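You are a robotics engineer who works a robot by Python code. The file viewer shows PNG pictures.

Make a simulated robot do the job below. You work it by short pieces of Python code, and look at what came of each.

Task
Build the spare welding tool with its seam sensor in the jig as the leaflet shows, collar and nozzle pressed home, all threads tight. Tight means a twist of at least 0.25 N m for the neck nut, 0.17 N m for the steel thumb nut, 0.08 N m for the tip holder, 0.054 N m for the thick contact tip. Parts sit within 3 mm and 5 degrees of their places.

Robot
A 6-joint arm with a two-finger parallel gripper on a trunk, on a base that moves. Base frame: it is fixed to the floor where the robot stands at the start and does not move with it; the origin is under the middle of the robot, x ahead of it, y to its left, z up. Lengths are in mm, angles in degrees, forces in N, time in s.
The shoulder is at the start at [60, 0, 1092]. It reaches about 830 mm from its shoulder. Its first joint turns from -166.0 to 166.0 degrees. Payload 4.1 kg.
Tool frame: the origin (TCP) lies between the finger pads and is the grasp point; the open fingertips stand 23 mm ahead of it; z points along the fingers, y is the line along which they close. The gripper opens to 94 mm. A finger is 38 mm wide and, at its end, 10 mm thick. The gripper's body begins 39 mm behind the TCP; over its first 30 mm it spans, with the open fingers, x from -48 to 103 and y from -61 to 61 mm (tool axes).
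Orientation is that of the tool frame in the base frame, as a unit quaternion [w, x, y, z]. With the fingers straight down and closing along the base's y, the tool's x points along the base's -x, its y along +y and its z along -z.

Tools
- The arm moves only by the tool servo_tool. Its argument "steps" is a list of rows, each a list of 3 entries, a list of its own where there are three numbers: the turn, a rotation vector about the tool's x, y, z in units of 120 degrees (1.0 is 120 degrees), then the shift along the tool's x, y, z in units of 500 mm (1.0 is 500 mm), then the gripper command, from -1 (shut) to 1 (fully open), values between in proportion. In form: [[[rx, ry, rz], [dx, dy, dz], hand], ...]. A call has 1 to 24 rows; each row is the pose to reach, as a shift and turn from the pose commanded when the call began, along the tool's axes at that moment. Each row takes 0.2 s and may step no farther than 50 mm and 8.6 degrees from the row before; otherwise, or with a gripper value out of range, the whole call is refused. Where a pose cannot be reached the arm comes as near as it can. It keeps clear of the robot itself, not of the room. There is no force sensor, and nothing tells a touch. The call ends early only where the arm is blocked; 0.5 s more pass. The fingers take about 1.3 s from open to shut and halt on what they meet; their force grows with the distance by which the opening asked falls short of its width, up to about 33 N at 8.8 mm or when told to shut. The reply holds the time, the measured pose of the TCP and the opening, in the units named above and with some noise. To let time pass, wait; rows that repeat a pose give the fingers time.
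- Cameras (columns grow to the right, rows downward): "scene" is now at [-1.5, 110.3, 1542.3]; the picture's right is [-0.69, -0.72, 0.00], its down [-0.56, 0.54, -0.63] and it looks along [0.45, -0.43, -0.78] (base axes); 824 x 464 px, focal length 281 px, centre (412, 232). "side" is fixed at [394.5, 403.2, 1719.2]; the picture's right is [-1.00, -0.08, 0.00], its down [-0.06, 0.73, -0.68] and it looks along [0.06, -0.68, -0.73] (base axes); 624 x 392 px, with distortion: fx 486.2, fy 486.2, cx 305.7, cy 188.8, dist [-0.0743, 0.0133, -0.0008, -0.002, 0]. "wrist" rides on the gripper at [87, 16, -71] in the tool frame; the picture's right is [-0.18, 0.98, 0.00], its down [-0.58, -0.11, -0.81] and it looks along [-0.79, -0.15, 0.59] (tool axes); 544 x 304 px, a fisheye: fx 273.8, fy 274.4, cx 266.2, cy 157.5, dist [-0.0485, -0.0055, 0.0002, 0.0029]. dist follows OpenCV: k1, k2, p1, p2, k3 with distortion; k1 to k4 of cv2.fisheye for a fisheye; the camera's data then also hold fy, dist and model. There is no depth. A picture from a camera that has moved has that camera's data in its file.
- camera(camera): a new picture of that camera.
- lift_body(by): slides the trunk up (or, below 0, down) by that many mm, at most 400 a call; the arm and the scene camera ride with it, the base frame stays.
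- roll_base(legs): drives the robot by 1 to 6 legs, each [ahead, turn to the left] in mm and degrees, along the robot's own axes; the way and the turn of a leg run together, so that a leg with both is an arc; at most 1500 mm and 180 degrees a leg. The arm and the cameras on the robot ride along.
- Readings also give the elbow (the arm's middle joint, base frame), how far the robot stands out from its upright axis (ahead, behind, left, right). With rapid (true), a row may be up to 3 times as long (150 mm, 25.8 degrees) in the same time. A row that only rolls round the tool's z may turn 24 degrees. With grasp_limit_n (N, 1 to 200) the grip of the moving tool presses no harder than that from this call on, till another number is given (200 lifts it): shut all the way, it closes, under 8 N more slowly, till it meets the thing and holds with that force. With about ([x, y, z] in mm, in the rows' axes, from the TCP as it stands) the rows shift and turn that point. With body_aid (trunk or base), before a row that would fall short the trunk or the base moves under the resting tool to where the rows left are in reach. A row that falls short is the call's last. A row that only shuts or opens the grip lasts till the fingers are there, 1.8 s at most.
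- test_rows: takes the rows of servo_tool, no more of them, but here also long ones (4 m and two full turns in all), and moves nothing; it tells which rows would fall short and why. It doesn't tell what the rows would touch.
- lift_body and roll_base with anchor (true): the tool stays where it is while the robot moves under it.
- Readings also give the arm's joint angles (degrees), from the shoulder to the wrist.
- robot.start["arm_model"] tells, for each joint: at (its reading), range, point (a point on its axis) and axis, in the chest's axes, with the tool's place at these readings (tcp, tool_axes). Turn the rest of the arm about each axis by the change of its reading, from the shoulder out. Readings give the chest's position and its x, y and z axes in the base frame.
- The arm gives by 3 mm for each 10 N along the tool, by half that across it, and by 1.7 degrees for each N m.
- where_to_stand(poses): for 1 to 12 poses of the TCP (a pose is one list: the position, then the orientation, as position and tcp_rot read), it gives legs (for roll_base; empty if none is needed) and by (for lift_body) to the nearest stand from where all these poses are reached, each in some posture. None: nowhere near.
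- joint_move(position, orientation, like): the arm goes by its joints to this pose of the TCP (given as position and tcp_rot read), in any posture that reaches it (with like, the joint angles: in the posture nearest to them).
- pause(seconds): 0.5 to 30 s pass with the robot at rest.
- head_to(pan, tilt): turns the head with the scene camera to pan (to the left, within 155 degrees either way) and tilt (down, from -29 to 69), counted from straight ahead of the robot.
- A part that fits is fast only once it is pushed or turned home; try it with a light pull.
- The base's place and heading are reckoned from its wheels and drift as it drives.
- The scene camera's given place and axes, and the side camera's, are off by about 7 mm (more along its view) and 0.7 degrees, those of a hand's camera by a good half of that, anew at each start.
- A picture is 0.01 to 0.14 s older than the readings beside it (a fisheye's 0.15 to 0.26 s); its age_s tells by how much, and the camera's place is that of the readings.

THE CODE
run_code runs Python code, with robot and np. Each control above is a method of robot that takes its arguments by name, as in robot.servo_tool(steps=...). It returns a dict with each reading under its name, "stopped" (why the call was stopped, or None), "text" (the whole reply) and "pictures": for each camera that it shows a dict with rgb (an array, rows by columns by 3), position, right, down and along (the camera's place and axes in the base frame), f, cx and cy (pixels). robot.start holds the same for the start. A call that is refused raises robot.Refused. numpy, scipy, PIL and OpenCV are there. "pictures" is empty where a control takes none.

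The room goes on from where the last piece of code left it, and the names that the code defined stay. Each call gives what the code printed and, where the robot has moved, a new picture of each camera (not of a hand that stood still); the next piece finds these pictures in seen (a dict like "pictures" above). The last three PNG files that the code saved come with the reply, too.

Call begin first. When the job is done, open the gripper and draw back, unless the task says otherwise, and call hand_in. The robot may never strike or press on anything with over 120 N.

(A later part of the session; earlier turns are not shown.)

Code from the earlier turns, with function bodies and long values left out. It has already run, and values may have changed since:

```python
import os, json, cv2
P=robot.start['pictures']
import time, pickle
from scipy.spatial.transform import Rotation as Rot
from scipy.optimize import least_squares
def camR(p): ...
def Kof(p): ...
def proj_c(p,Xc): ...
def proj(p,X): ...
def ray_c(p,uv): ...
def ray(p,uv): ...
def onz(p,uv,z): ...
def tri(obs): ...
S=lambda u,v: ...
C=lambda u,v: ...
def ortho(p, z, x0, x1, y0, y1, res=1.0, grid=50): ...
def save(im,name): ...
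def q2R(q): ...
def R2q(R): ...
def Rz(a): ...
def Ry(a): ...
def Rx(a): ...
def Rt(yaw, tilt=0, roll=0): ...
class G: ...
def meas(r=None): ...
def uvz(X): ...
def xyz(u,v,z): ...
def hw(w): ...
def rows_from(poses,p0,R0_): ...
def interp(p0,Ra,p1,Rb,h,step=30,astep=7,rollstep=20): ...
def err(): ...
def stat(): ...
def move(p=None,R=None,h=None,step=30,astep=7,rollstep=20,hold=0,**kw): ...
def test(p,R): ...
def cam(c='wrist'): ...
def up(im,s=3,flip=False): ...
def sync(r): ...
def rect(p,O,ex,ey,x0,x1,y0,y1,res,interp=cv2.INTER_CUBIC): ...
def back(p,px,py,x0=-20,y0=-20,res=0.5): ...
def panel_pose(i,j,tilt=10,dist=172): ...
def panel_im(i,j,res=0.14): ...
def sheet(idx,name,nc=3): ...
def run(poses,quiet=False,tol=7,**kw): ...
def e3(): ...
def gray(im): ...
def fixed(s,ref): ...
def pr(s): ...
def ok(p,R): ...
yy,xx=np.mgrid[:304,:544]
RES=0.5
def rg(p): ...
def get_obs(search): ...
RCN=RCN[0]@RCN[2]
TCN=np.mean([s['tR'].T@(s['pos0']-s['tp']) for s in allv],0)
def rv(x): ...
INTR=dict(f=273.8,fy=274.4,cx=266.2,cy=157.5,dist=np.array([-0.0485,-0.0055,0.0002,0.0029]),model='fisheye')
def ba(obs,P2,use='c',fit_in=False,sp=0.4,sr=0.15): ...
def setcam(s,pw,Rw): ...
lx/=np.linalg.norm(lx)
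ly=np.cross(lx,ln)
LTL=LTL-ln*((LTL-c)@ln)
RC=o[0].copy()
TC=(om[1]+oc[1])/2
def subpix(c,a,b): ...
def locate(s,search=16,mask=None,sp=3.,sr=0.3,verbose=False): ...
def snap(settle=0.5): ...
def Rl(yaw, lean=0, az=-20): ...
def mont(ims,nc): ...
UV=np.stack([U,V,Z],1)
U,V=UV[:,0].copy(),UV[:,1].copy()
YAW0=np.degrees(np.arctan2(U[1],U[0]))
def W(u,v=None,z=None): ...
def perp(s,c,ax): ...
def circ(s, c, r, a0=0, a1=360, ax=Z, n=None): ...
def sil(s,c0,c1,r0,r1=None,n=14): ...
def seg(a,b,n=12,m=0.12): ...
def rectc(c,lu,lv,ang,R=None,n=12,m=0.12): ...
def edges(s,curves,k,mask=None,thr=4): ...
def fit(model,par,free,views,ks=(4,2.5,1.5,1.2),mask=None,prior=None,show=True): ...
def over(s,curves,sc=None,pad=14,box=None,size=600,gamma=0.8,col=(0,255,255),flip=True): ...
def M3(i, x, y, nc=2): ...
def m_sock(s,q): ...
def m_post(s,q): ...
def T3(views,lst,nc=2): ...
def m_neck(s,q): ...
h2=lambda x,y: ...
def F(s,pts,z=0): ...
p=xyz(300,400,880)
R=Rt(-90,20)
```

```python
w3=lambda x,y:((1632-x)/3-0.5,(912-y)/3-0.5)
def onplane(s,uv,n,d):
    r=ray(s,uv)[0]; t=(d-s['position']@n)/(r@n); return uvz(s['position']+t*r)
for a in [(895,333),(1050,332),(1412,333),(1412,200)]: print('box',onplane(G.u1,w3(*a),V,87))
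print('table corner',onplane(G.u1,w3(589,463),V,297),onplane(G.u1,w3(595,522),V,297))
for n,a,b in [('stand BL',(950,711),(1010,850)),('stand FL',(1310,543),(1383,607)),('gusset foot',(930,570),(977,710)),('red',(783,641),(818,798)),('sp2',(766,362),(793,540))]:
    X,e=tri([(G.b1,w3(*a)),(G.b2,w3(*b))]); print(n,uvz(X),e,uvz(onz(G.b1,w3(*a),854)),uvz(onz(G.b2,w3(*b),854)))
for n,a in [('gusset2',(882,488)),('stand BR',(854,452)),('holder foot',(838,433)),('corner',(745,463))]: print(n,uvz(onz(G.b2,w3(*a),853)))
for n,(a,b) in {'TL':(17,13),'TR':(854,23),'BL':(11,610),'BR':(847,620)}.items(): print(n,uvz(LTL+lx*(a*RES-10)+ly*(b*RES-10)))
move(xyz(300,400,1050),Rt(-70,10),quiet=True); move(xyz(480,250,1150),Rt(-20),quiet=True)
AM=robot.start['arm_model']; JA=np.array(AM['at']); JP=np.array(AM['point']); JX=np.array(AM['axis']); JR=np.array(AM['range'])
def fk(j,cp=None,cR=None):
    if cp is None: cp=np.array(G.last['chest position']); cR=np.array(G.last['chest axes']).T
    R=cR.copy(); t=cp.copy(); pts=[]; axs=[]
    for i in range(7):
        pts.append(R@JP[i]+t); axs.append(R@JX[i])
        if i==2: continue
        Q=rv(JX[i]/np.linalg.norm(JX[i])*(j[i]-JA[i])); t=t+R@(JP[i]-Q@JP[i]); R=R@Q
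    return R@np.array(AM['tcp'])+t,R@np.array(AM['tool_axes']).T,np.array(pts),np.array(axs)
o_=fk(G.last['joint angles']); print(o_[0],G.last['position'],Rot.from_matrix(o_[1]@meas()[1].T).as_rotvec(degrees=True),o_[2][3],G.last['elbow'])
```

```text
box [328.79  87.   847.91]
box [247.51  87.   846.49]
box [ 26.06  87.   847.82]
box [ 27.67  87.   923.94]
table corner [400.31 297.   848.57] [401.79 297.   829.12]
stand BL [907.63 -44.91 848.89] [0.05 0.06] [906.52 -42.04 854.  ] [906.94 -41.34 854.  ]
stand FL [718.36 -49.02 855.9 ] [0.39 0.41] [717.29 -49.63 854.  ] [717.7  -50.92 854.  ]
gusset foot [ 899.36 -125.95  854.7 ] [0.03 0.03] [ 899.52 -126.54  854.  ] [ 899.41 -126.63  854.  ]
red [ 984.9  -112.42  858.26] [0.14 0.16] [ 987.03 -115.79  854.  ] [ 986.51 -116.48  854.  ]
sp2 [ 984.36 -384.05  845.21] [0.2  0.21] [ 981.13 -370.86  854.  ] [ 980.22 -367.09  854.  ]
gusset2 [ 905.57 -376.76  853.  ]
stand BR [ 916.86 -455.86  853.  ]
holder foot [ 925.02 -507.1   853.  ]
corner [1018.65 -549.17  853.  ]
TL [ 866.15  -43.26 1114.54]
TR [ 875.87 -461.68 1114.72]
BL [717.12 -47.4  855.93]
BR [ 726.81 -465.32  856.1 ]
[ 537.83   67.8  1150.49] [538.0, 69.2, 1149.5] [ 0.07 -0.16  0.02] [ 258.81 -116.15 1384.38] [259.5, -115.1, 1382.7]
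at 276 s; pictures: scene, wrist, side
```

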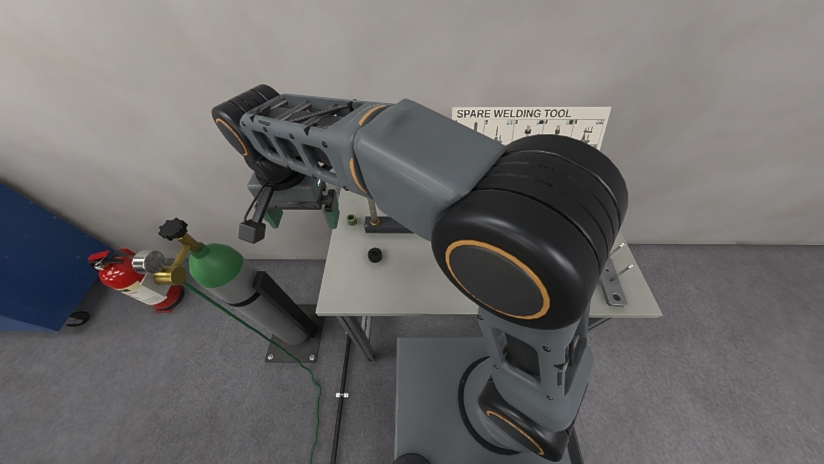

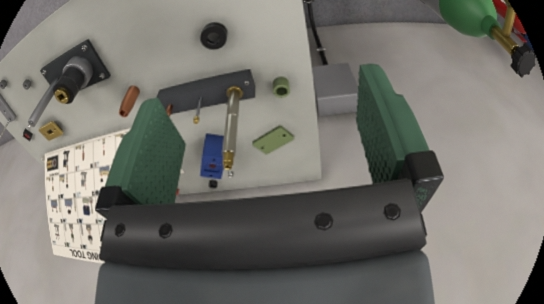

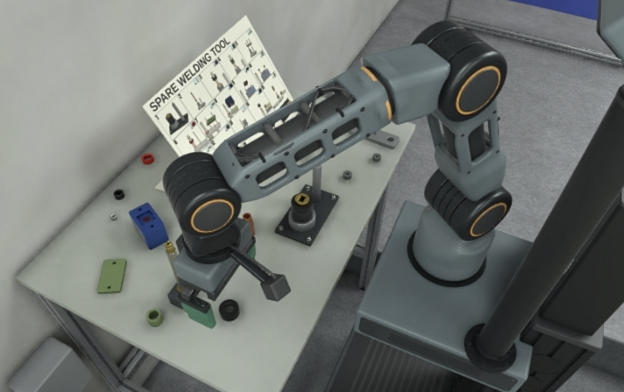

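```python
PTS=[((663.3,168.6,1028),S(508,732)),((537,-103.2,938),S(907,596)),((538.1,-178.5,984),S(951,486)),((866.2,-43.3,1114.5),S(429,319)),((875.9,-461.7,1114.7),S(737,45)),((717.1,-47.4,855.9),S(664,638)),((726.8,-465.3,856.1),S(898,330)),((813.1,229.1,857.4),S(327,862)),((843.5,177.8,857.4),S(342,789)),((629.9,-24.6,912.4),S(741,648)),((648.7,192.7,879.7),S(547,900))]
sp_=P['side']; Xs=W(np.array([a for a,b in PTS])); uv=np.array([b for a,b in PTS])
r=least_squares(lambda x:np.concatenate([(proj_c(sp_,(Xs-sp_['position']-x[:3])@(rv(x[3:])@camR(sp_)))-uv).ravel(),x[:3]/50,x[3:]/5]),np.zeros(6)); print(r.x,np.abs(r.fun).max())
SIDEP,SIDER=sp_['position']+r.x[:3],rv(r.x[3:])@camR(sp_)
def side():
    s=cam('side'); setcam(s,SIDEP,SIDER); return s
for n,a in {'red':(443,476),'black':(357,583),'sp1':(340,651),'white':(895,304),'filter':(982,360),'yellow':(906,434),'tn1':(1042,524),'tn2':(1129,472),'nut':(688,930),'sleeve':(464,952),'brk hole':(1172,418),'brk far':(1067,379)}.items():
    q=dict(sp_); setcam(q,SIDEP,SIDER); print(n,uvz(onz(q,S(*a),859)))
s=side(); tp,tR,pts,axs=fk(G.last['joint angles'])
def cyl(s,a,b,r): 
    ax=(b-a)/np.linalg.norm(b-a); return sil(s,a,b,r,n=30)+[circ(s,a,r,ax=ax),circ(s,b,r,ax=ax)]
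cur=cyl(s,pts[5]-axs[5]*40,pts[5]+axs[5]*40,40)+cyl(s,pts[4],pts[5],40)+cyl(s,pts[3]-axs[3]*50,pts[3]+axs[3]*50,50)
def boxc(p,R,lo,hi,n=12):
    out=[]
    for i in range(3):
        j,k=(i+1)%3,(i+2)%3
        for a in(lo[j],hi[j]):
            for b in(lo[k],hi[k]):
                A=np.zeros(3);A[j]=a;A[k]=b;B=A.copy();A[i]=lo[i];B[i]=hi[i]; out.append(seg(p+R@A,p+R@B,n,0))
    return out
cur+=boxc(tp,tR,(-30,-61,-110),(30,61,-39))+boxc(tp,tR,(80,2,-100),(115,36,-62),6)
save(over(s,cur,box=(140,10,520,350),sc=5,flip=False),'w.png')
```

```text
[-0.61  4.19  4.38  0.3   0.58  1.21] 0.6271272486921191
red [ 982.58 -110.28  859.  ]
black [965.86  19.31 859.  ]
sp1 [930.36  80.12 859.  ]
white [ 745.21 -498.19  859.  ]
filter [ 634.96 -459.07  859.  ]
yellow [ 652.36 -335.97  859.  ]
tn1 [ 502.31 -287.93  859.  ]
tn2 [ 459.62 -379.44  859.  ]
nut [564.45 160.57 859.  ]
sleeve [686.16 240.61 859.  ]
brk hole [ 449.73 -462.74  859.  ]
brk far [ 554.12 -469.74  859.  ]
at 276 s; pictures: w.png
```

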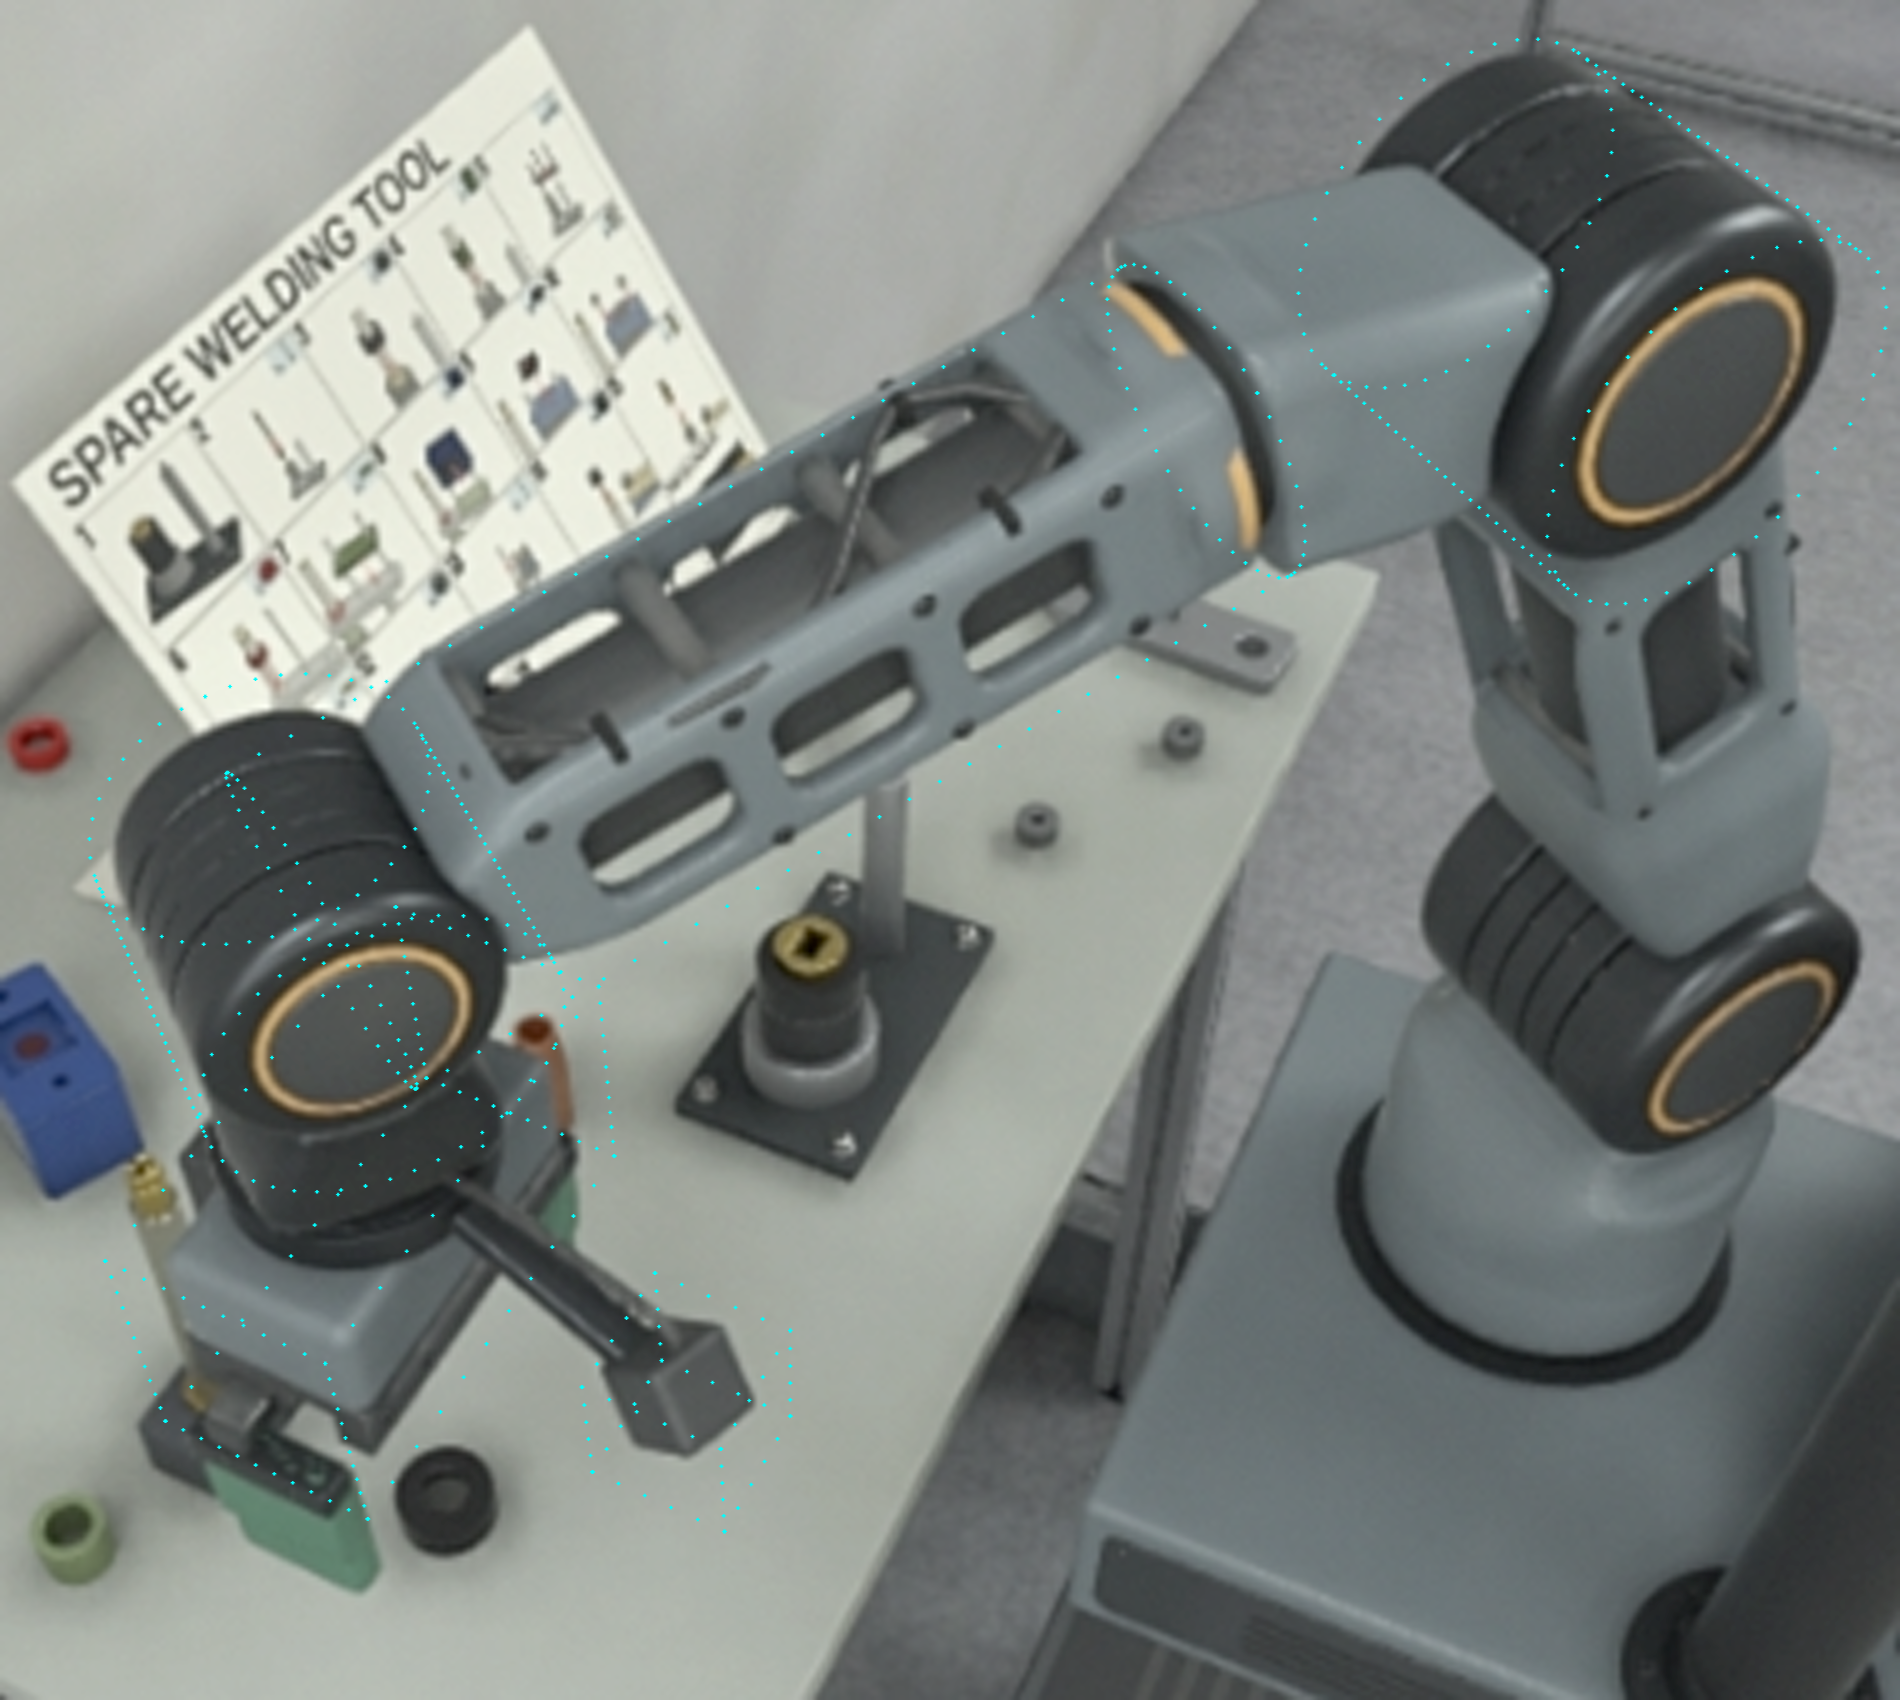

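```python
ZT=851.
def sd_box(Q,c,h,R=None):
    q=Q-c
    if R is not None: q=q@R
    d=np.abs(q)-h; return np.linalg.norm(np.maximum(d,0),axis=1)+np.minimum(d.max(1),0)
def sd_cyl(Q,u,v,r,z0,z1):
    d=np.stack([np.hypot(Q[:,0]-u,Q[:,1]-v)-r,np.abs(Q[:,2]-(z0+z1)/2)-(z1-z0)/2],1); return np.linalg.norm(np.maximum(d,0),axis=1)+np.minimum(d.max(1),0)
_c=np.array([[866.15,-43.26,1114.54],[875.87,-461.68,1114.72],[717.12,-47.4,855.93],[726.81,-465.32,856.1]])
_a=_c[1]-_c[0]; _b=_c[2]-_c[0]; LR=np.stack([_a/np.linalg.norm(_a),_b/np.linalg.norm(_b),np.cross(_a,_b)/np.linalg.norm(np.cross(_a,_b))],1); LRn=LR[:,2]*np.sign(LR[2,2])
def sd_gus(Q):
    d=np.stack([(Q-_c[0])@LRn,(Q[:,0]-905+(Q[:,2]-853)*0.13)*0.99,np.abs(Q[:,1]+252)-135,Q[:,2]-1110],1); return np.where(d.max(1)<0,d.max(1),np.linalg.norm(np.maximum(d[:,[0,1]].max(1,keepdims=True),0)*[1,0]+np.maximum(d[:,2:3],0)*[0,1],axis=1).clip(d.max(1),None))
OBS={'table':lambda Q:sd_box(Q,np.array([708,-125,ZT-12]),np.array([308,425,12])),'wall':lambda Q:1015-0.009*Q[:,1]-Q[:,0],
 'leaflet':lambda Q:sd_box(Q,_c.mean(0)-LRn*2,np.array([210,150,3]),LR),'gusset':sd_gus,'stand':lambda Q:sd_box(Q,np.array([817,-253,853]),np.array([98,212,3])),
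 'jigplate':lambda Q:sd_box(Q,np.array([537,-133,857]),np.array([45,82,8])),'jig':lambda Q:np.minimum(sd_cyl(Q,537,-103,24,851,938),sd_cyl(Q,537,-103,31,851,885)),'post':lambda Q:sd_cyl(Q,538,-178.5,10,851,984),
 'rack':lambda Q:sd_box(Q,np.array([663.5,111,865]),np.array([21,88,14])),'neck':lambda Q:sd_cyl(Q,663.3,168.5,9,879,1028),'liner':lambda Q:sd_cyl(Q,663.8,108.5,4.5,879,935),'tip':lambda Q:sd_cyl(Q,664.8,48.3,5,879,907),
 'nozzle':lambda Q:sd_cyl(Q,630,-24.6,12,851,913),'sensor':lambda Q:sd_box(Q,np.array([825,78,880]),np.array([42,23,29]),Rz(-19)),
 'bracket':lambda Q:np.minimum(sd_box(Q,np.array([497,-466,857]),np.array([68,22,6])),sd_box(Q,np.array([524,-468,900]),np.array([35,5,50]))),
 'sleeve':lambda Q:sd_cyl(Q,686,240,14,851,877),'nut':lambda Q:sd_cyl(Q,564,160,20,851,872),'holder':lambda Q:sd_cyl(Q,925,-505,8,851,880)}
def grid(lo,hi,d=10):
    ax=[np.linspace(a,b,max(2,int(np.ceil((b-a)/d))+1)) for a,b in zip(lo,hi)]; g=np.stack(np.meshgrid(*ax),-1).reshape(-1,3)
    return g[(np.isclose(g,lo)|np.isclose(g,hi)).any(1)]
_body=np.vstack([grid((-30,-59,-105),(30,59,-39),12),grid((-48,-61,-70),(-20,61,-39),12),grid((84,3,-96),(113,35,-63),12)])
_fin=np.vstack([grid((-19,0,3),(19,10,23),7),grid((-19,0,-39),(19,14,3),10)])
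def hand_pts(w): return np.vstack([_body,_fin+[0,w/2,0],(_fin+[0,w/2,0])*[1,-1,1]])
_th=np.linspace(0,2*np.pi,16,endpoint=False)
def robot_pts(j,w,cp=None,cR=None,pose=None):
    tp,tR,pts,axs=fk(j,cp,cR)
    if pose is not None: pts=pts+(pose[0]-tp); tp,tR=pose
    L=lambda a,b,n: a+(b-a)*np.linspace(0,1,n)[:,None]
    e1=tR[:,2]-axs[5]*(axs[5]@tR[:,2]); e1/=np.linalg.norm(e1); e2=np.cross(axs[5],e1)
    wr=np.vstack([pts[5]+axs[5]*o+26*(np.cos(_th)[:,None]*e1+np.sin(_th)[:,None]*e2) for o in(-26,0,26)])
    parts={'hand':(tp+hand_pts(w)@tR.T,0),'wrist':(wr,12),'flange':(L(pts[5],tp-tR[:,2]*125,5),38),'cambar':(L(tp+tR@[30,10,-120],tp+tR@[95,19,-85],6),9),
           'forearm':(L(pts[4],pts[5],20),39),'elbow':(L(pts[3],pts[4],6),58),'upper':(L(pts[1],pts[3],10),52)}
    return parts
def clear(j,w=94,cp=None,cR=None,skip=(),pose=None,full=False):
    parts=robot_pts(j,w,cp,cR,pose); names=list(parts); Q=np.vstack([parts[n][0] for n in names])@UV; rad=np.concatenate([np.full(len(parts[n][0]),parts[n][1]) for n in names]); lab=np.concatenate([[i]*len(parts[n][0]) for i,n in enumerate(names)])
    res=[]
    for k,f in OBS.items():
        if k in skip: continue
        d=f(Q)-rad; i=d.argmin(); res.append((round(float(d[i]),1),k,names[lab[i]]))
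    res.sort(); return res[:4] if full else res[0]
L1=np.linalg.norm(JP[3]-JP[1]); L2=np.linalg.norm(JP[5]-JP[3]); LW_=177.
_e0=np.degrees(np.arccos((JP[3]-JP[1])@(JP[5]-JP[3])/L1/L2)); EOFF=JA[3]-_e0
def ik(p,R,cp=None,cR=None,j0=None):
    if cp is None: cp=np.array(G.last['chest position']); cR=np.array(G.last['chest axes']).T
    w=cR.T@(p-R[:,2]*LW_-cp)-JP[1]; d=np.linalg.norm(w)
    ce=(d*d-L1**2-L2**2)/(2*L1*L2)
    if ce>1: return None
    e=np.arccos(max(ce,-1)); j=np.zeros(7); j[0]=-np.degrees(np.arctan2(w[1],w[0])); j[3]=np.degrees(e)+EOFF
    j[1]=90-np.degrees(np.arctan2(w[2],np.hypot(w[0],w[1]))+np.arctan2(L2*np.sin(e),L1+L2*np.cos(e)))
    _,R0_,pts,axs=fk(j,cp,cR); a,b=axs[4],axs[5]; c=np.cross(b,a); z=R[:,2]
    j[5]=np.degrees(np.arccos(np.clip(z@a,-1,1))); j[4]=np.degrees(np.arctan2(z@np.cross(a,c),z@c))
    if abs(j[4])>120: j[4]-=180*np.sign(j[4]); j[5]=-j[5]
    _,R1,_,_=fk(j,cp,cR); j[6]=np.degrees(np.arctan2(R[:,0]@R1[:,1],R[:,0]@R1[:,0]))
    return j
def inlim(j): return j is not None and all(JR[i][0]+1<=j[i]<=JR[i][1]-1 for i in(0,1,3,4,5,6))
print(L1,L2,EOFF,ik(*meas()),G.last['joint angles'],clear(G.last['joint angles'],full=True))
def chest(u,v,z=1160,hd=0): return xyz(u,v,z),Rz(YAW0+hd)
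t0=time.time()
def search(target,hgrasp,stances,wopen=30,skip=(),leans=range(0,56,7)):
    out=[]
    for st in stances:
        cp,cR=chest(*st)
        for lean in leans:
            for az in (range(-100,101,10) if lean else range(-180,180,20)):
                for flip in (0,180) if lean else (0,):
                    R=Rl(YAW0+az+flip,lean,YAW0+az)
                    # lowest finger corner 1.5 mm over the table, part near that corner
                    low=np.array([(19 if flip==0 else -19)*min(1,lean/20),0,23.]); lowest=max((R@np.array([s*19,0,23.]))[2]*-1 for s in(-1,1))
                    p=xyz(*target,0)-R@low; p[2]=ZT+hgrasp+lowest
                    j=ik(p,R,cp,cR)
                    if not inlim(j) or j[3]<14: continue
                    c=clear(j,wopen,cp,cR,skip=('table',)+tuple(skip)); 
                    bz=(p+_body@R.T)[:,2].min()-ZT
                    if bz<6: continue
                    out.append((c,st,lean,az,flip,round(j[3]),round(bz)))
    out.sort(key=lambda a:-a[0][0]); return out
for n,tg,hg,sts,sk in [('red',(984,-111),1.5,[(315,-35),(315,-35,1100)],()),('black',(966,19),1.5,[(315,-35)],()),('holder',(925,-505),6,[(315,-235),(315,-235,1100)],('holder',)),('sp2',(981,-370),1.5,[(315,-235)],('holder',))]:
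    print(n); [print('  ',a) for a in search(tg,hg,sts,skip=sk)[:6]]
print(time.time()-t0)
```

```text
314.20669948299957 338.71998760037764 12.765211454314539 [-52.73  21.42   0.    91.08  -0.07  67.57  53.56] [-52.6, 14.5, 0.0, 91.3, -0.1, 74.1, 53.4] [(184.5, 'neck', 'hand'), (250.7, 'table', 'upper'), (260.6, 'nut', 'hand'), (262.8, 'liner', 'hand')]
red
   ((-1.2, 'gusset', 'hand'), (315, -35), 42, -70, 180, 64, 28)
   ((-2.2, 'stand', 'hand'), (315, -35, 1100), 49, -60, 180, 78, 20)
   ((-2.5, 'stand', 'hand'), (315, -35), 49, -80, 180, 55, 20)
   ((-2.6, 'stand', 'hand'), (315, -35), 49, -70, 180, 65, 20)
   ((-3.2, 'wall', 'hand'), (315, -35, 1100), 49, -70, 180, 70, 20)
   ((-4.3, 'leaflet', 'forearm'), (315, -35, 1100), 49, -50, 180, 84, 20)
black
   ((10.6, 'sensor', 'hand'), (315, -35), 28, -50, 180, 73, 43)
   ((10.4, 'wall', 'hand'), (315, -35), 28, -40, 180, 76, 43)
   ((8.9, 'wall', 'hand'), (315, -35), 49, -90, 180, 34, 20)
   ((7.9, 'leaflet', 'forearm'), (315, -35), 21, 10, 0, 78, 48)
   ((7.4, 'wall', 'hand'), (315, -35), 42, -90, 180, 41, 28)
   ((6.6, 'wall', 'hand'), (315, -35), 35, -90, 0, 47, 18)
holder
   ((24.4, 'stand', 'hand'), (315, -235, 1100), 49, 70, 180, 24, 25)
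   ((19.1, 'stand', 'hand'), (315, -235, 1100), 35, 80, 180, 22, 40)
   ((17.7, 'stand', 'hand'), (315, -235, 1100), 42, 70, 180, 34, 33)
   ((15.9, 'stand', 'hand'), (315, -235, 1100), 42, 70, 0, 34, 7)
   ((15.5, 'stand', 'hand'), (315, -235, 1100), 49, 60, 180, 45, 25)
   ((15.2, 'stand', 'hand'), (315, -235, 1100), 35, 80, 0, 22, 23)
sp2
   ((-37.1, 'leaflet', 'forearm'), (315, -235), 49, 60, 180, 52, 20)
   ((-37.6, 'leaflet', 'forearm'), (315, -235), 42, 60, 180, 53, 28)
   ((-38.0, 'leaflet', 'forearm'), (315, -235), 28, 50, 0, 58, 33)
   ((-38.0, 'leaflet', 'forearm'), (315, -235), 28, 50, 180, 58, 43)
   ((-38.4, 'leaflet', 'forearm'), (315, -235), 28, 40, 0, 64, 33)
   ((-38.4, 'leaflet', 'forearm'), (315, -235), 28, 40, 180, 64, 43)
4.978917360305786
at 276 s; pictures: none, as the robot has not moved
```

```python
_u=JP[3]-JP[1]; SOFF=JA[1]-np.degrees(np.arctan2(np.hypot(_u[0],_u[1]),_u[2]))
def ik(p,R,cp=None,cR=None):
    if cp is None: cp=np.array(G.last['chest position']); cR=np.array(G.last['chest axes']).T
    w=cR.T@(p-R[:,2]*LW_-cp)-JP[1]; d=np.linalg.norm(w)
    ce=(d*d-L1**2-L2**2)/(2*L1*L2)
    if ce>1: return None
    e=np.arccos(max(ce,-1)); j=np.zeros(7); j[0]=-np.degrees(np.arctan2(w[1],w[0])); j[3]=np.degrees(e)+EOFF
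    j[1]=90+SOFF-np.degrees(np.arctan2(w[2],np.hypot(w[0],w[1]))+np.arctan2(L2*np.sin(e),L1+L2*np.cos(e)))
    _,R0_,pts,axs=fk(j,cp,cR); a,b=axs[4],axs[5]; c=np.cross(b,a); z=R[:,2]
    j[5]=np.degrees(np.arccos(np.clip(z@a,-1,1))); j[4]=np.degrees(np.arctan2(z@np.cross(a,c),z@c))
    if abs(j[4])>120: j[4]-=180*np.sign(j[4]); j[5]=-j[5]
    _,R1,_,_=fk(j,cp,cR); j[6]=np.degrees(np.arctan2(R[:,0]@R1[:,1],R[:,0]@R1[:,0]))
    return j
print(ik(*meas()),G.last['joint angles'])
print(ik(G.b2['tp'],G.b2['tR']),G.b2['j'],clear(G.b2['j'],full=True))
for n,tg,hg,sts,sk in [('red',(984,-111),1.5,[(315,-35),(315,-35,1100)],('sensor',)),('black',(966,19),1.5,[(315,-35)],('sensor',)),('sp1',(930,80),1.5,[(315,-35)],('sensor',)),('holder',(925,-505),6,[(315,-235),(315,-235,1100)],('holder',)),('sp2',(981,-370),1.5,[(315,-235)],('holder',))]:
    print(n); [print('  ',a) for a in search(tg,hg,sts,skip=sk)[:7]]
```

```text
[-52.73  14.79   0.    91.08  -0.07  74.2   53.55] [-52.6, 14.5, 0.0, 91.3, -0.1, 74.1, 53.4]
[-17.98  56.9    0.    38.74 -23.09  65.7  114.32] [-17.9, 56.6, 0.0, 39.2, -23.2, 65.4, 114.2] [(55.9, 'leaflet', 'hand'), (75.0, 'wall', 'hand'), (122.5, 'sensor', 'hand'), (129.2, 'gusset', 'hand')]
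red
   ((-4.2, 'wall', 'hand'), (315, -35), 49, -50, 180, 80, 20)
   ((-4.2, 'wall', 'hand'), (315, -35, 1100), 49, -50, 180, 84, 20)
   ((-12.1, 'wall', 'hand'), (315, -35), 49, -60, 180, 73, 20)
   ((-12.1, 'wall', 'hand'), (315, -35, 1100), 49, -60, 180, 78, 20)
   ((-16.8, 'wall', 'hand'), (315, -35), 42, -60, 180, 72, 28)
   ((-16.8, 'leaflet', 'forearm'), (315, -35), 42, -50, 180, 77, 28)
   ((-16.8, 'wall', 'hand'), (315, -35, 1100), 42, -60, 180, 76, 28)
black
   ((19.0, 'stand', 'hand'), (315, -35), 49, -10, 180, 96, 20)
   ((17.7, 'wall', 'hand'), (315, -35), 35, 0, 0, 89, 18)
   ((16.9, 'wall', 'hand'), (315, -35), 49, -20, 180, 93, 20)
   ((15.1, 'wall', 'hand'), (315, -35), 28, 0, 0, 84, 33)
   ((14.7, 'wall', 'hand'), (315, -35), 49, -30, 180, 89, 20)
   ((13.7, 'wall', 'hand'), (315, -35), 35, -10, 0, 88, 18)
   ((13.7, 'wall', 'hand'), (315, -35), 49, -40, 180, 84, 20)
sp1
   ((59.3, 'wall', 'hand'), (315, -35), 49, 0, 180, 103, 20)
   ((55.4, 'wall', 'hand'), (315, -35), 49, -10, 180, 101, 20)
   ((53.1, 'wall', 'hand'), (315, -35), 35, 0, 0, 96, 18)
   ((52.2, 'wall', 'hand'), (315, -35), 49, -20, 180, 97, 20)
   ((50.6, 'wall', 'hand'), (315, -35), 28, 0, 0, 91, 33)
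   ((50.2, 'wall', 'hand'), (315, -35), 49, -30, 180, 93, 20)
   ((49.6, 'wall', 'hand'), (315, -35), 35, 10, 0, 97, 18)
holder
   ((24.9, 'stand', 'hand'), (315, -235, 1100), 49, 70, 180, 24, 25)
   ((22.6, 'stand', 'hand'), (315, -235), 49, 60, 180, 37, 25)
   ((22.6, 'stand', 'hand'), (315, -235, 1100), 49, 60, 180, 45, 25)
   ((22.5, 'stand', 'hand'), (315, -235), 42, 70, 0, 18, 7)
   ((22.5, 'stand', 'hand'), (315, -235), 42, 70, 180, 18, 33)
   ((22.5, 'stand', 'hand'), (315, -235, 1100), 42, 70, 0, 34, 7)
   ((22.5, 'stand', 'hand'), (315, -235, 1100), 42, 70, 180, 34, 33)
sp2
   ((-33.7, 'leaflet', 'forearm'), (315, -235), 7, -60, 180, 50, 60)
   ((-33.7, 'leaflet', 'forearm'), (315, -235), 14, -80, 0, 51, 59)
   ((-33.7, 'leaflet', 'forearm'), (315, -235), 14, -80, 180, 51, 55)
   ((-33.8, 'leaflet', 'forearm'), (315, -235), 14, -70, 180, 53, 55)
   ((-33.9, 'leaflet', 'forearm'), (315, -235), 7, -100, 0, 44, 62)
   ((-33.9, 'leaflet', 'forearm'), (315, -235), 7, -100, 180, 44, 60)
   ((-33.9, 'leaflet', 'forearm'), (315, -235), 7, -70, 180, 49, 60)
at 276 s; pictures: none, as the robot has not moved
```

```python
def search2(target,ext,stances,w=8,skip=(),leans=(0,5,10,15,20),yaws=(-90,90,0,180,-45,45)):
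    out=[]
    for st in stances:
        cp,cR=chest(*st)
        for lean in leans:
            for az in ((-40,0,40) if lean else (0,)):
                for yaw in yaws:
                    R=Rl(YAW0+yaw,lean,YAW0+az); p=xyz(*target,ZT+2)-R[:,2]*ext
                    j=ik(p,R,cp,cR)
                    if not inlim(j) or j[3]<16: continue
                    out.append((clear(j,w,cp,cR,skip=('table',)+tuple(skip)),st,lean,az,yaw,round(j[3])))
    out.sort(key=lambda a:-a[0][0]); return out
for ext in (93,160):
  for n,tg,sts in [('red',(984,-111),[(315,-35)]),('red',(984,-111),[(315,-235)]),('sp2',(981,-370),[(315,-235)]),('sp2b',(975,-500),[(315,-235)])]:
    print(ext,n); [print('  ',a) for a in search2(tg,ext,sts,skip=('holder',))[:6]]
```

```text
93 red
   ((1.0, 'leaflet', 'forearm'), (315, -35), 15, -40, 0, 75)
   ((0.9, 'wall', 'hand'), (315, -35), 10, -40, 0, 69)
   ((-0.1, 'gusset', 'forearm'), (315, -35), 10, 0, 0, 72)
   ((-1.2, 'wall', 'hand'), (315, -35), 15, -40, -90, 75)
   ((-3.0, 'wall', 'hand'), (315, -35), 15, -40, 90, 75)
   ((-4.8, 'wall', 'hand'), (315, -35), 5, 0, 0, 63)
93 red
   ((0.9, 'wall', 'hand'), (315, -235), 10, -40, 0, 62)
   ((-1.1, 'gusset', 'forearm'), (315, -235), 10, 0, 0, 69)
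   ((-1.9, 'leaflet', 'forearm'), (315, -235), 15, -40, -90, 67)
   ((-1.9, 'leaflet', 'forearm'), (315, -235), 15, -40, 0, 67)
   ((-3.0, 'wall', 'hand'), (315, -235), 15, -40, 90, 67)
   ((-4.5, 'gusset', 'forearm'), (315, -235), 15, 40, -90, 74)
93 sp2
   ((-1.1, 'gusset', 'forearm'), (315, -235), 10, 0, -90, 69)
   ((-1.1, 'gusset', 'forearm'), (315, -235), 10, 0, 90, 69)
   ((-5.3, 'wall', 'hand'), (315, -235), 10, -40, -90, 67)
   ((-5.3, 'wall', 'hand'), (315, -235), 10, 40, -90, 61)
   ((-5.4, 'wall', 'hand'), (315, -235), 10, 40, 90, 61)
   ((-6.4, 'wall', 'hand'), (315, -235), 10, -40, 90, 67)
93 sp2b
   ((31.9, 'wall', 'hand'), (315, -235), 20, 40, 0, 48)
   ((21.0, 'wall', 'hand'), (315, -235), 20, 40, 90, 48)
   ((19.6, 'wall', 'hand'), (315, -235), 20, 40, -90, 48)
   ((19.4, 'leaflet', 'forearm'), (315, -235), 15, 40, 0, 43)
   ((11.4, 'wall', 'hand'), (315, -235), 15, 40, 90, 43)
   ((10.8, 'wall', 'hand'), (315, -235), 15, 40, -90, 43)
160 red
   ((6.8, 'wall', 'hand'), (315, -35), 10, 0, -90, 76)
   ((6.1, 'wall', 'hand'), (315, -35), 10, 0, 90, 76)
   ((6.1, 'leaflet', 'hand'), (315, -35), 15, -40, 90, 80)
   ((1.1, 'gusset', 'hand'), (315, -35), 15, -40, -90, 80)
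   ((0.1, 'gusset', 'hand'), (315, -35), 15, 40, -90, 75)
   ((0.1, 'gusset', 'hand'), (315, -35), 15, 40, 90, 75)
160 red
   ((6.8, 'wall', 'hand'), (315, -235), 10, 0, -90, 73)
   ((6.1, 'wall', 'hand'), (315, -235), 10, 0, 90, 73)
   ((6.1, 'leaflet', 'hand'), (315, -235), 15, -40, 90, 71)
   ((1.1, 'gusset', 'hand'), (315, -235), 15, -40, -90, 71)
   ((0.1, 'gusset', 'hand'), (315, -235), 15, 40, -90, 79)
   ((0.1, 'gusset', 'hand'), (315, -235), 15, 40, 90, 79)
160 sp2
   ((3.7, 'wall', 'hand'), (315, -235), 10, 40, -90, 65)
   ((3.6, 'wall', 'hand'), (315, -235), 10, -40, -90, 71)
   ((3.6, 'wall', 'hand'), (315, -235), 10, 40, 90, 65)
   ((2.5, 'leaflet', 'hand'), (315, -235), 10, 0, -90, 73)
   ((2.5, 'leaflet', 'hand'), (315, -235), 10, 0, 90, 73)
   ((2.4, 'wall', 'hand'), (315, -235), 10, -40, 90, 71)
160 sp2b
   ((37.5, 'leaflet', 'hand'), (315, -235), 20, 40, 90, 53)
   ((34.8, 'leaflet', 'hand'), (315, -235), 20, 40, 0, 53)
   ((27.3, 'leaflet', 'hand'), (315, -235), 20, 40, -90, 53)
   ((25.5, 'leaflet', 'hand'), (315, -235), 15, 40, 0, 48)
   ((24.7, 'wall', 'hand'), (315, -235), 15, 40, 90, 48)
   ((24.2, 'wall', 'hand'), (315, -235), 15, 40, -90, 48)
at 276 s; pictures: none, as the robot has not moved
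```

```python
move(xyz(480,60,1150),Rt(-20),quiet=True)
G.fv=[]
for w in [60,30,12,0]:
    move(h=hw(w),quiet=True); s=snap(); G.fv.append(s); print(w,s['w'])
def TP(s,X): # tool point(s) -> world, consistent with the picture's camera
    Rw=camR(s)@RC.T; return s['position']+(np.asarray(X,float)-TC)@Rw.T
def m_fing(s,q):
    out=[]
    for sg in(-1,1):
        y=q['y0']+sg*(s['w']/2+q['dw'])
        out+=[seg(TP(s,[q['x1'],y,-25]),TP(s,[q['x1'],y,q['zt']])),seg(TP(s,[q['x0'],y,q['zt']]),TP(s,[q['x1'],y,q['zt']])),seg(TP(s,[q['x0'],y,-15]),TP(s,[q['x0'],y,q['zt']])),seg(TP(s,[q['x1'],y,q['zt']]),TP(s,[q['x1'],y+sg*10,q['zt']]),5)]
    return out
q=dict(y0=0,dw=0,x0=-19,x1=19,zt=23)
save(mont([over(s,m_fing(s,q),box=(150,40,390,215),sc=4) for s in G.fv],2),'w.png')
move(h=1,quiet=True)
```

```text
60 59.9
30 29.8
12 11.8
0 0.0
at 285 s; pictures: scene, wrist, side, w.png
```

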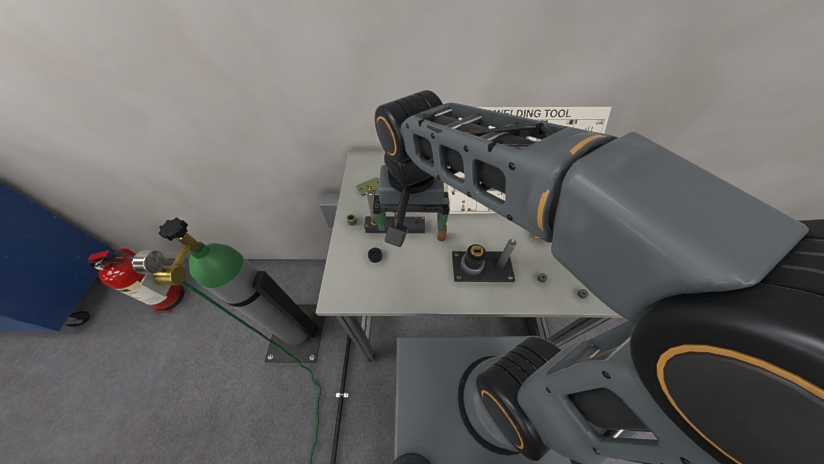

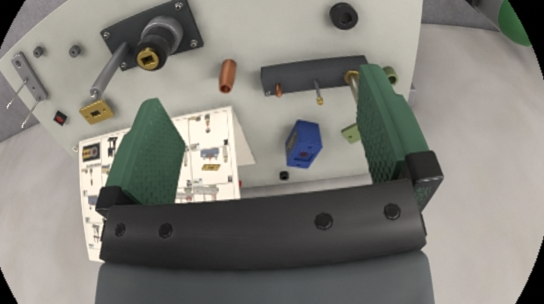

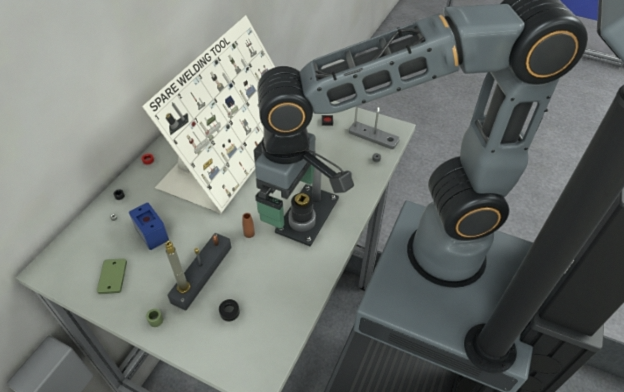

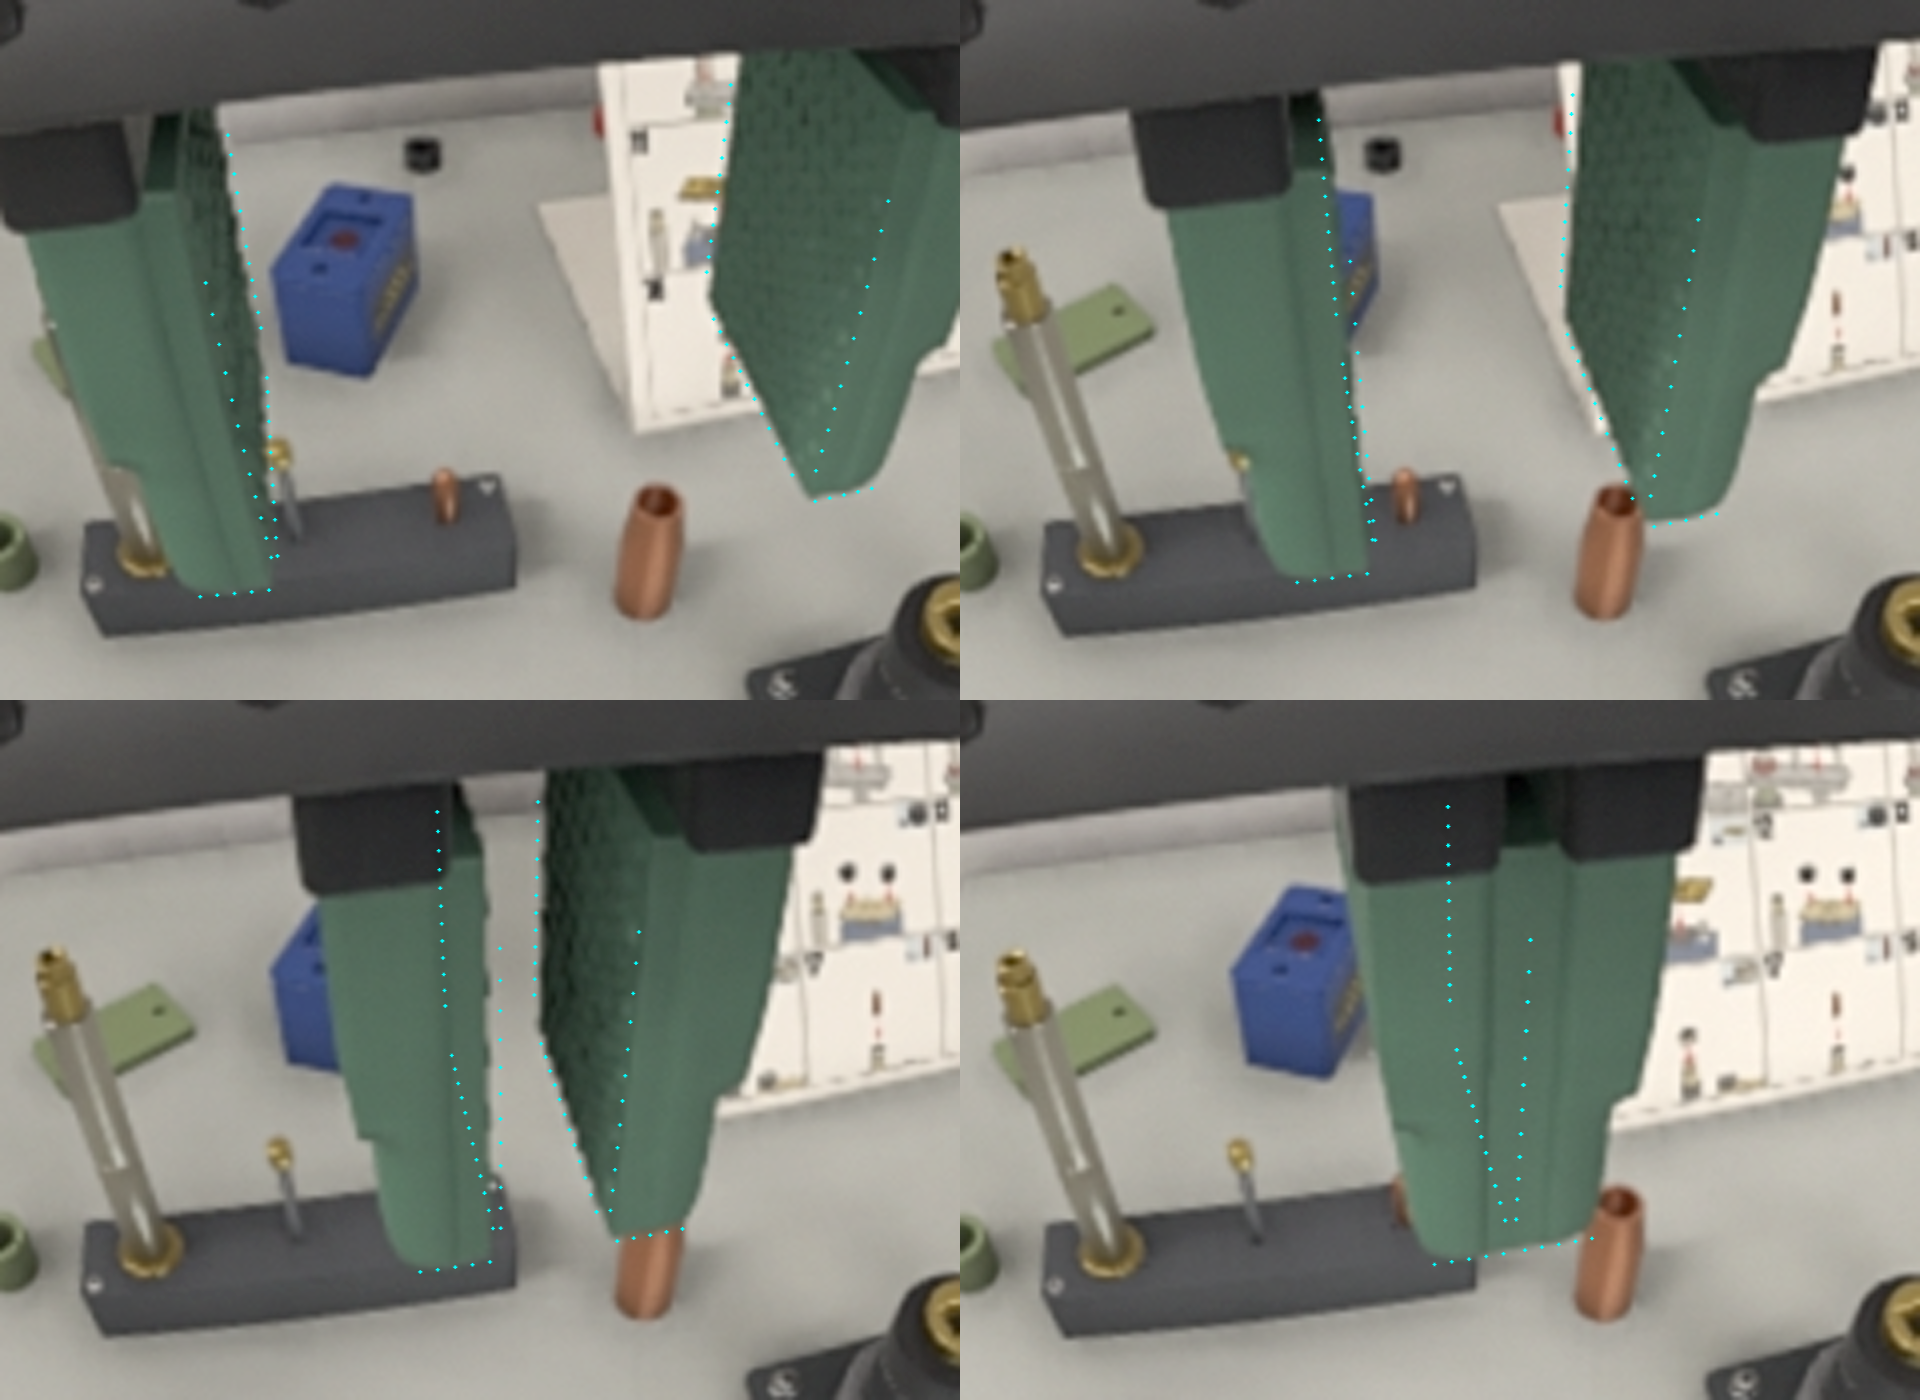

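```python
G.DR=np.eye(3); G.Dt=np.zeros(3)
def meas(r=None):
    r=r or G.last
    return G.DR@np.array(r['position'],float)+G.Dt,G.DR@q2R(r['tcp_rot'])
def chestnow(): return G.DR@np.array(G.last['chest position'])+G.Dt,G.DR@np.array(G.last['chest axes']).T
def snap(settle=0.5):
    if settle: G.last=robot.pause(seconds=settle)
    p=cam(); p['tp'],p['tR']=meas(); p['w']=G.last['width']; p['t']=G.last['t']; p['cp']=G.p.copy(); p['cR']=G.R.copy()
    p['pos0']=G.DR@p['position']+G.Dt; p['R0']=G.DR@camR(p); p['j']=G.last['joint angles']
    p['eR']=p['R0']@RCN.T; p['mp']=(p['tp']+p['pos0']-p['eR']@TCN)/2
    p['ep']=(2*p['mp']+p['cp'])/3 if np.linalg.norm(p['mp']-p['cp'])<2.5 else p['mp']
    setcam(p,p['ep']+p['eR']@TC,p['eR']@RC); p['mask']=fmask(p['w']); return p
def tproj(X): return proj_c(INTR,(np.atleast_2d(X)-TC)@RC)
def fmask(w,grow=3):
    m=np.zeros((304,544),np.uint8)
    for sg in(-1,1):
        Q=np.array([[x,sg*(w/2+0.5+y),z] for x in(-19,19) for y,z in[(0,23),(9,23),(12,7),(15,6),(21,-30),(0,-30),(0,0)]]); cv2.fillConvexPoly(m,cv2.convexHull(np.round(tproj(Q)).astype(np.int32)),255)
    cv2.fillPoly(m,[np.array([(95,304),(100,204),(182,199),(280,191),(366,182),(412,178),(430,215),(436,304)])],255)
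    m=cv2.dilate(m,np.ones((2*grow+1,2*grow+1),np.uint8)); m[np.hypot(xx-266,yy-157)>262]=255; m[:2]=255
    return 255-m
def wid(h): return (h+1)*47
G.held=None; G.skip=set()
def check(poses,skip=(),minc=4,verbose=False):
    cp,cR=chestnow(); worst=(1e9,); sk=set(skip)|G.skip; jp=None
    for p,R,h in poses:
        j=ik(p,R,cp,cR)
        if not inlim(j) or j[3]<15: return (-99,'limit',uvz(p),j)
        if jp is not None and abs(j[6]-jp[6])>100: return (-99,'wrap',uvz(p),j)
        jp=j; c=clear(j,max(wid(h),G.last['width']),cp,cR,sk,pose=(p,R))
        if G.held is not None:
            Q=(p+G.held@R.T)@UV; c=min([c]+[(round(float(f(Q).min()),1),k,'held') for k,f in OBS.items() if k not in sk and k!='table'])
        if c<worst: worst=c+(uvz(p),) if c[0]<worst[0] else worst
    return worst
def go(p=None,R=None,h=None,skip=(),minc=4,step=30,quiet=True,**kw):
    p=G.p if p is None else np.array(p,float); R=G.R if R is None else R; hh=G.h if h is None else h
    c=check(interp(G.p,G.R,p,R,hh,12,6,10),skip)
    if c[0]<minc: raise RuntimeError('path check: %s'%(c,))
    move(p,R,h,step=step,quiet=quiet,**kw); return c
def Y(a,lean=0,az=0): return Rl(YAW0+a,lean,YAW0+az)
for v in(-235,-215,-195,-175):
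    print(v,search((925,-505),6,[(315,v)],skip=('holder',),leans=(21,28,35,42,49))[:3])
for n,tg,hg in [('black',(966,19),1.5),('sp1',(930,80),1.5),('gp',(828,203),1.5)]:
    print(n,search(tg,hg,[(315,-205)],skip=('sensor',),leans=(0,14,21,28,35))[:4])
print(uvz(onz(G.u1,w3(866,788),0)),uvz(onz(G.u1,w3(876,787),0)),uvz(onz(G.u1,w3(856,786),0)),'kerb',uvz(onz(G.u1,w3(750,762),0)))
```

```text
-235 [((22.6, 'stand', 'hand'), (315, -235), 49, 60, 180, 37, 25), ((22.5, 'stand', 'hand'), (315, -235), 42, 70, 0, 18, 7), ((22.5, 'stand', 'hand'), (315, -235), 42, 70, 180, 18, 33)]
-215 [((22.6, 'stand', 'hand'), (315, -215), 49, 60, 180, 21, 25), ((20.4, 'stand', 'hand'), (315, -215), 42, 60, 0, 31, 7), ((20.4, 'stand', 'hand'), (315, -215), 42, 60, 180, 31, 33)]
-195 [((20.4, 'stand', 'hand'), (315, -195), 49, 50, 180, 35, 25), ((18.9, 'stand', 'hand'), (315, -195), 42, 50, 0, 39, 7), ((18.9, 'stand', 'hand'), (315, -195), 42, 50, 180, 39, 33)]
-175 [((18.9, 'stand', 'hand'), (315, -175), 42, 50, 0, 25, 7), ((18.9, 'stand', 'hand'), (315, -175), 42, 50, 180, 25, 33), ((18.7, 'stand', 'hand'), (315, -175), 49, 40, 180, 43, 25)]
black [((13.7, 'wall', 'hand'), (315, -205), 35, -10, 0, 73, 18), ((9.4, 'wall', 'hand'), (315, -205), 35, -20, 0, 69, 18), ((8.2, 'wall', 'hand'), (315, -205), 28, -10, 0, 67, 33), ((8.1, 'leaflet', 'forearm'), (315, -205), 35, 0, 0, 76, 18)]
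sp1 [((53.0, 'wall', 'hand'), (315, -205), 35, 0, 0, 77, 18), ((50.6, 'wall', 'hand'), (315, -205), 28, 0, 0, 71, 33), ((49.5, 'wall', 'hand'), (315, -205), 35, 10, 0, 79, 18), ((49.2, 'wall', 'hand'), (315, -205), 35, -10, 0, 73, 18)]
gp [((91.0, 'sleeve', 'hand'), (315, -205), 28, 100, 180, 65, 43), ((89.1, 'sleeve', 'hand'), (315, -205), 28, 100, 0, 65, 33), ((87.4, 'rack', 'hand'), (315, -205), 28, 90, 0, 70, 33), ((86.3, 'leaflet', 'forearm'), (315, -205), 35, 100, 0, 68, 18)]
[ 473.85 -519.09    0.  ] [ 457.6 -522.9    0. ] [ 491.27 -523.02    0.  ] kerb [ 686.79 -568.      0.  ]
at 285 s; pictures: none, as the robot has not moved
```

```python
def sync(r):
    G.last=r; G.p,G.R=meas(r); b=G.DR@np.array(list(r['robot x, y, heading'][:2])+[0])+G.Dt
    print(r['stopped'],'tcp',uvz(G.p),'base',uvz(b)[:2],'hd',round(r['robot x, y, heading'][2]+np.degrees(np.arctan2(G.DR[1,0],G.DR[0,0]))-YAW0,1),'trunk',r['trunk travel left (down, up)'])
go(xyz(490,-60,1150),Y(0))
sync(robot.lift_body(by=66))
sync(robot.roll_base(legs=[[0,15],[-290,0],[0,-15]]))
sync(robot.roll_base(legs=[[270,0]]))
```

```text
None tcp [ 490.05  -59.98 1212.6 ] base [ 155.15 -112.97] hd 1.2 trunk [-588.0, 2.0]
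None tcp [ 208.77 -138.21 1213.7 ] base [-127.12 -188.81] hd 0.8 trunk [-588.0, 2.0]
None tcp [ 475.36 -133.57 1212.9 ] base [ 141.94 -187.41] hd 1.0 trunk [-588.0, 2.0]
at 294 s; pictures: scene, wrist, side
```

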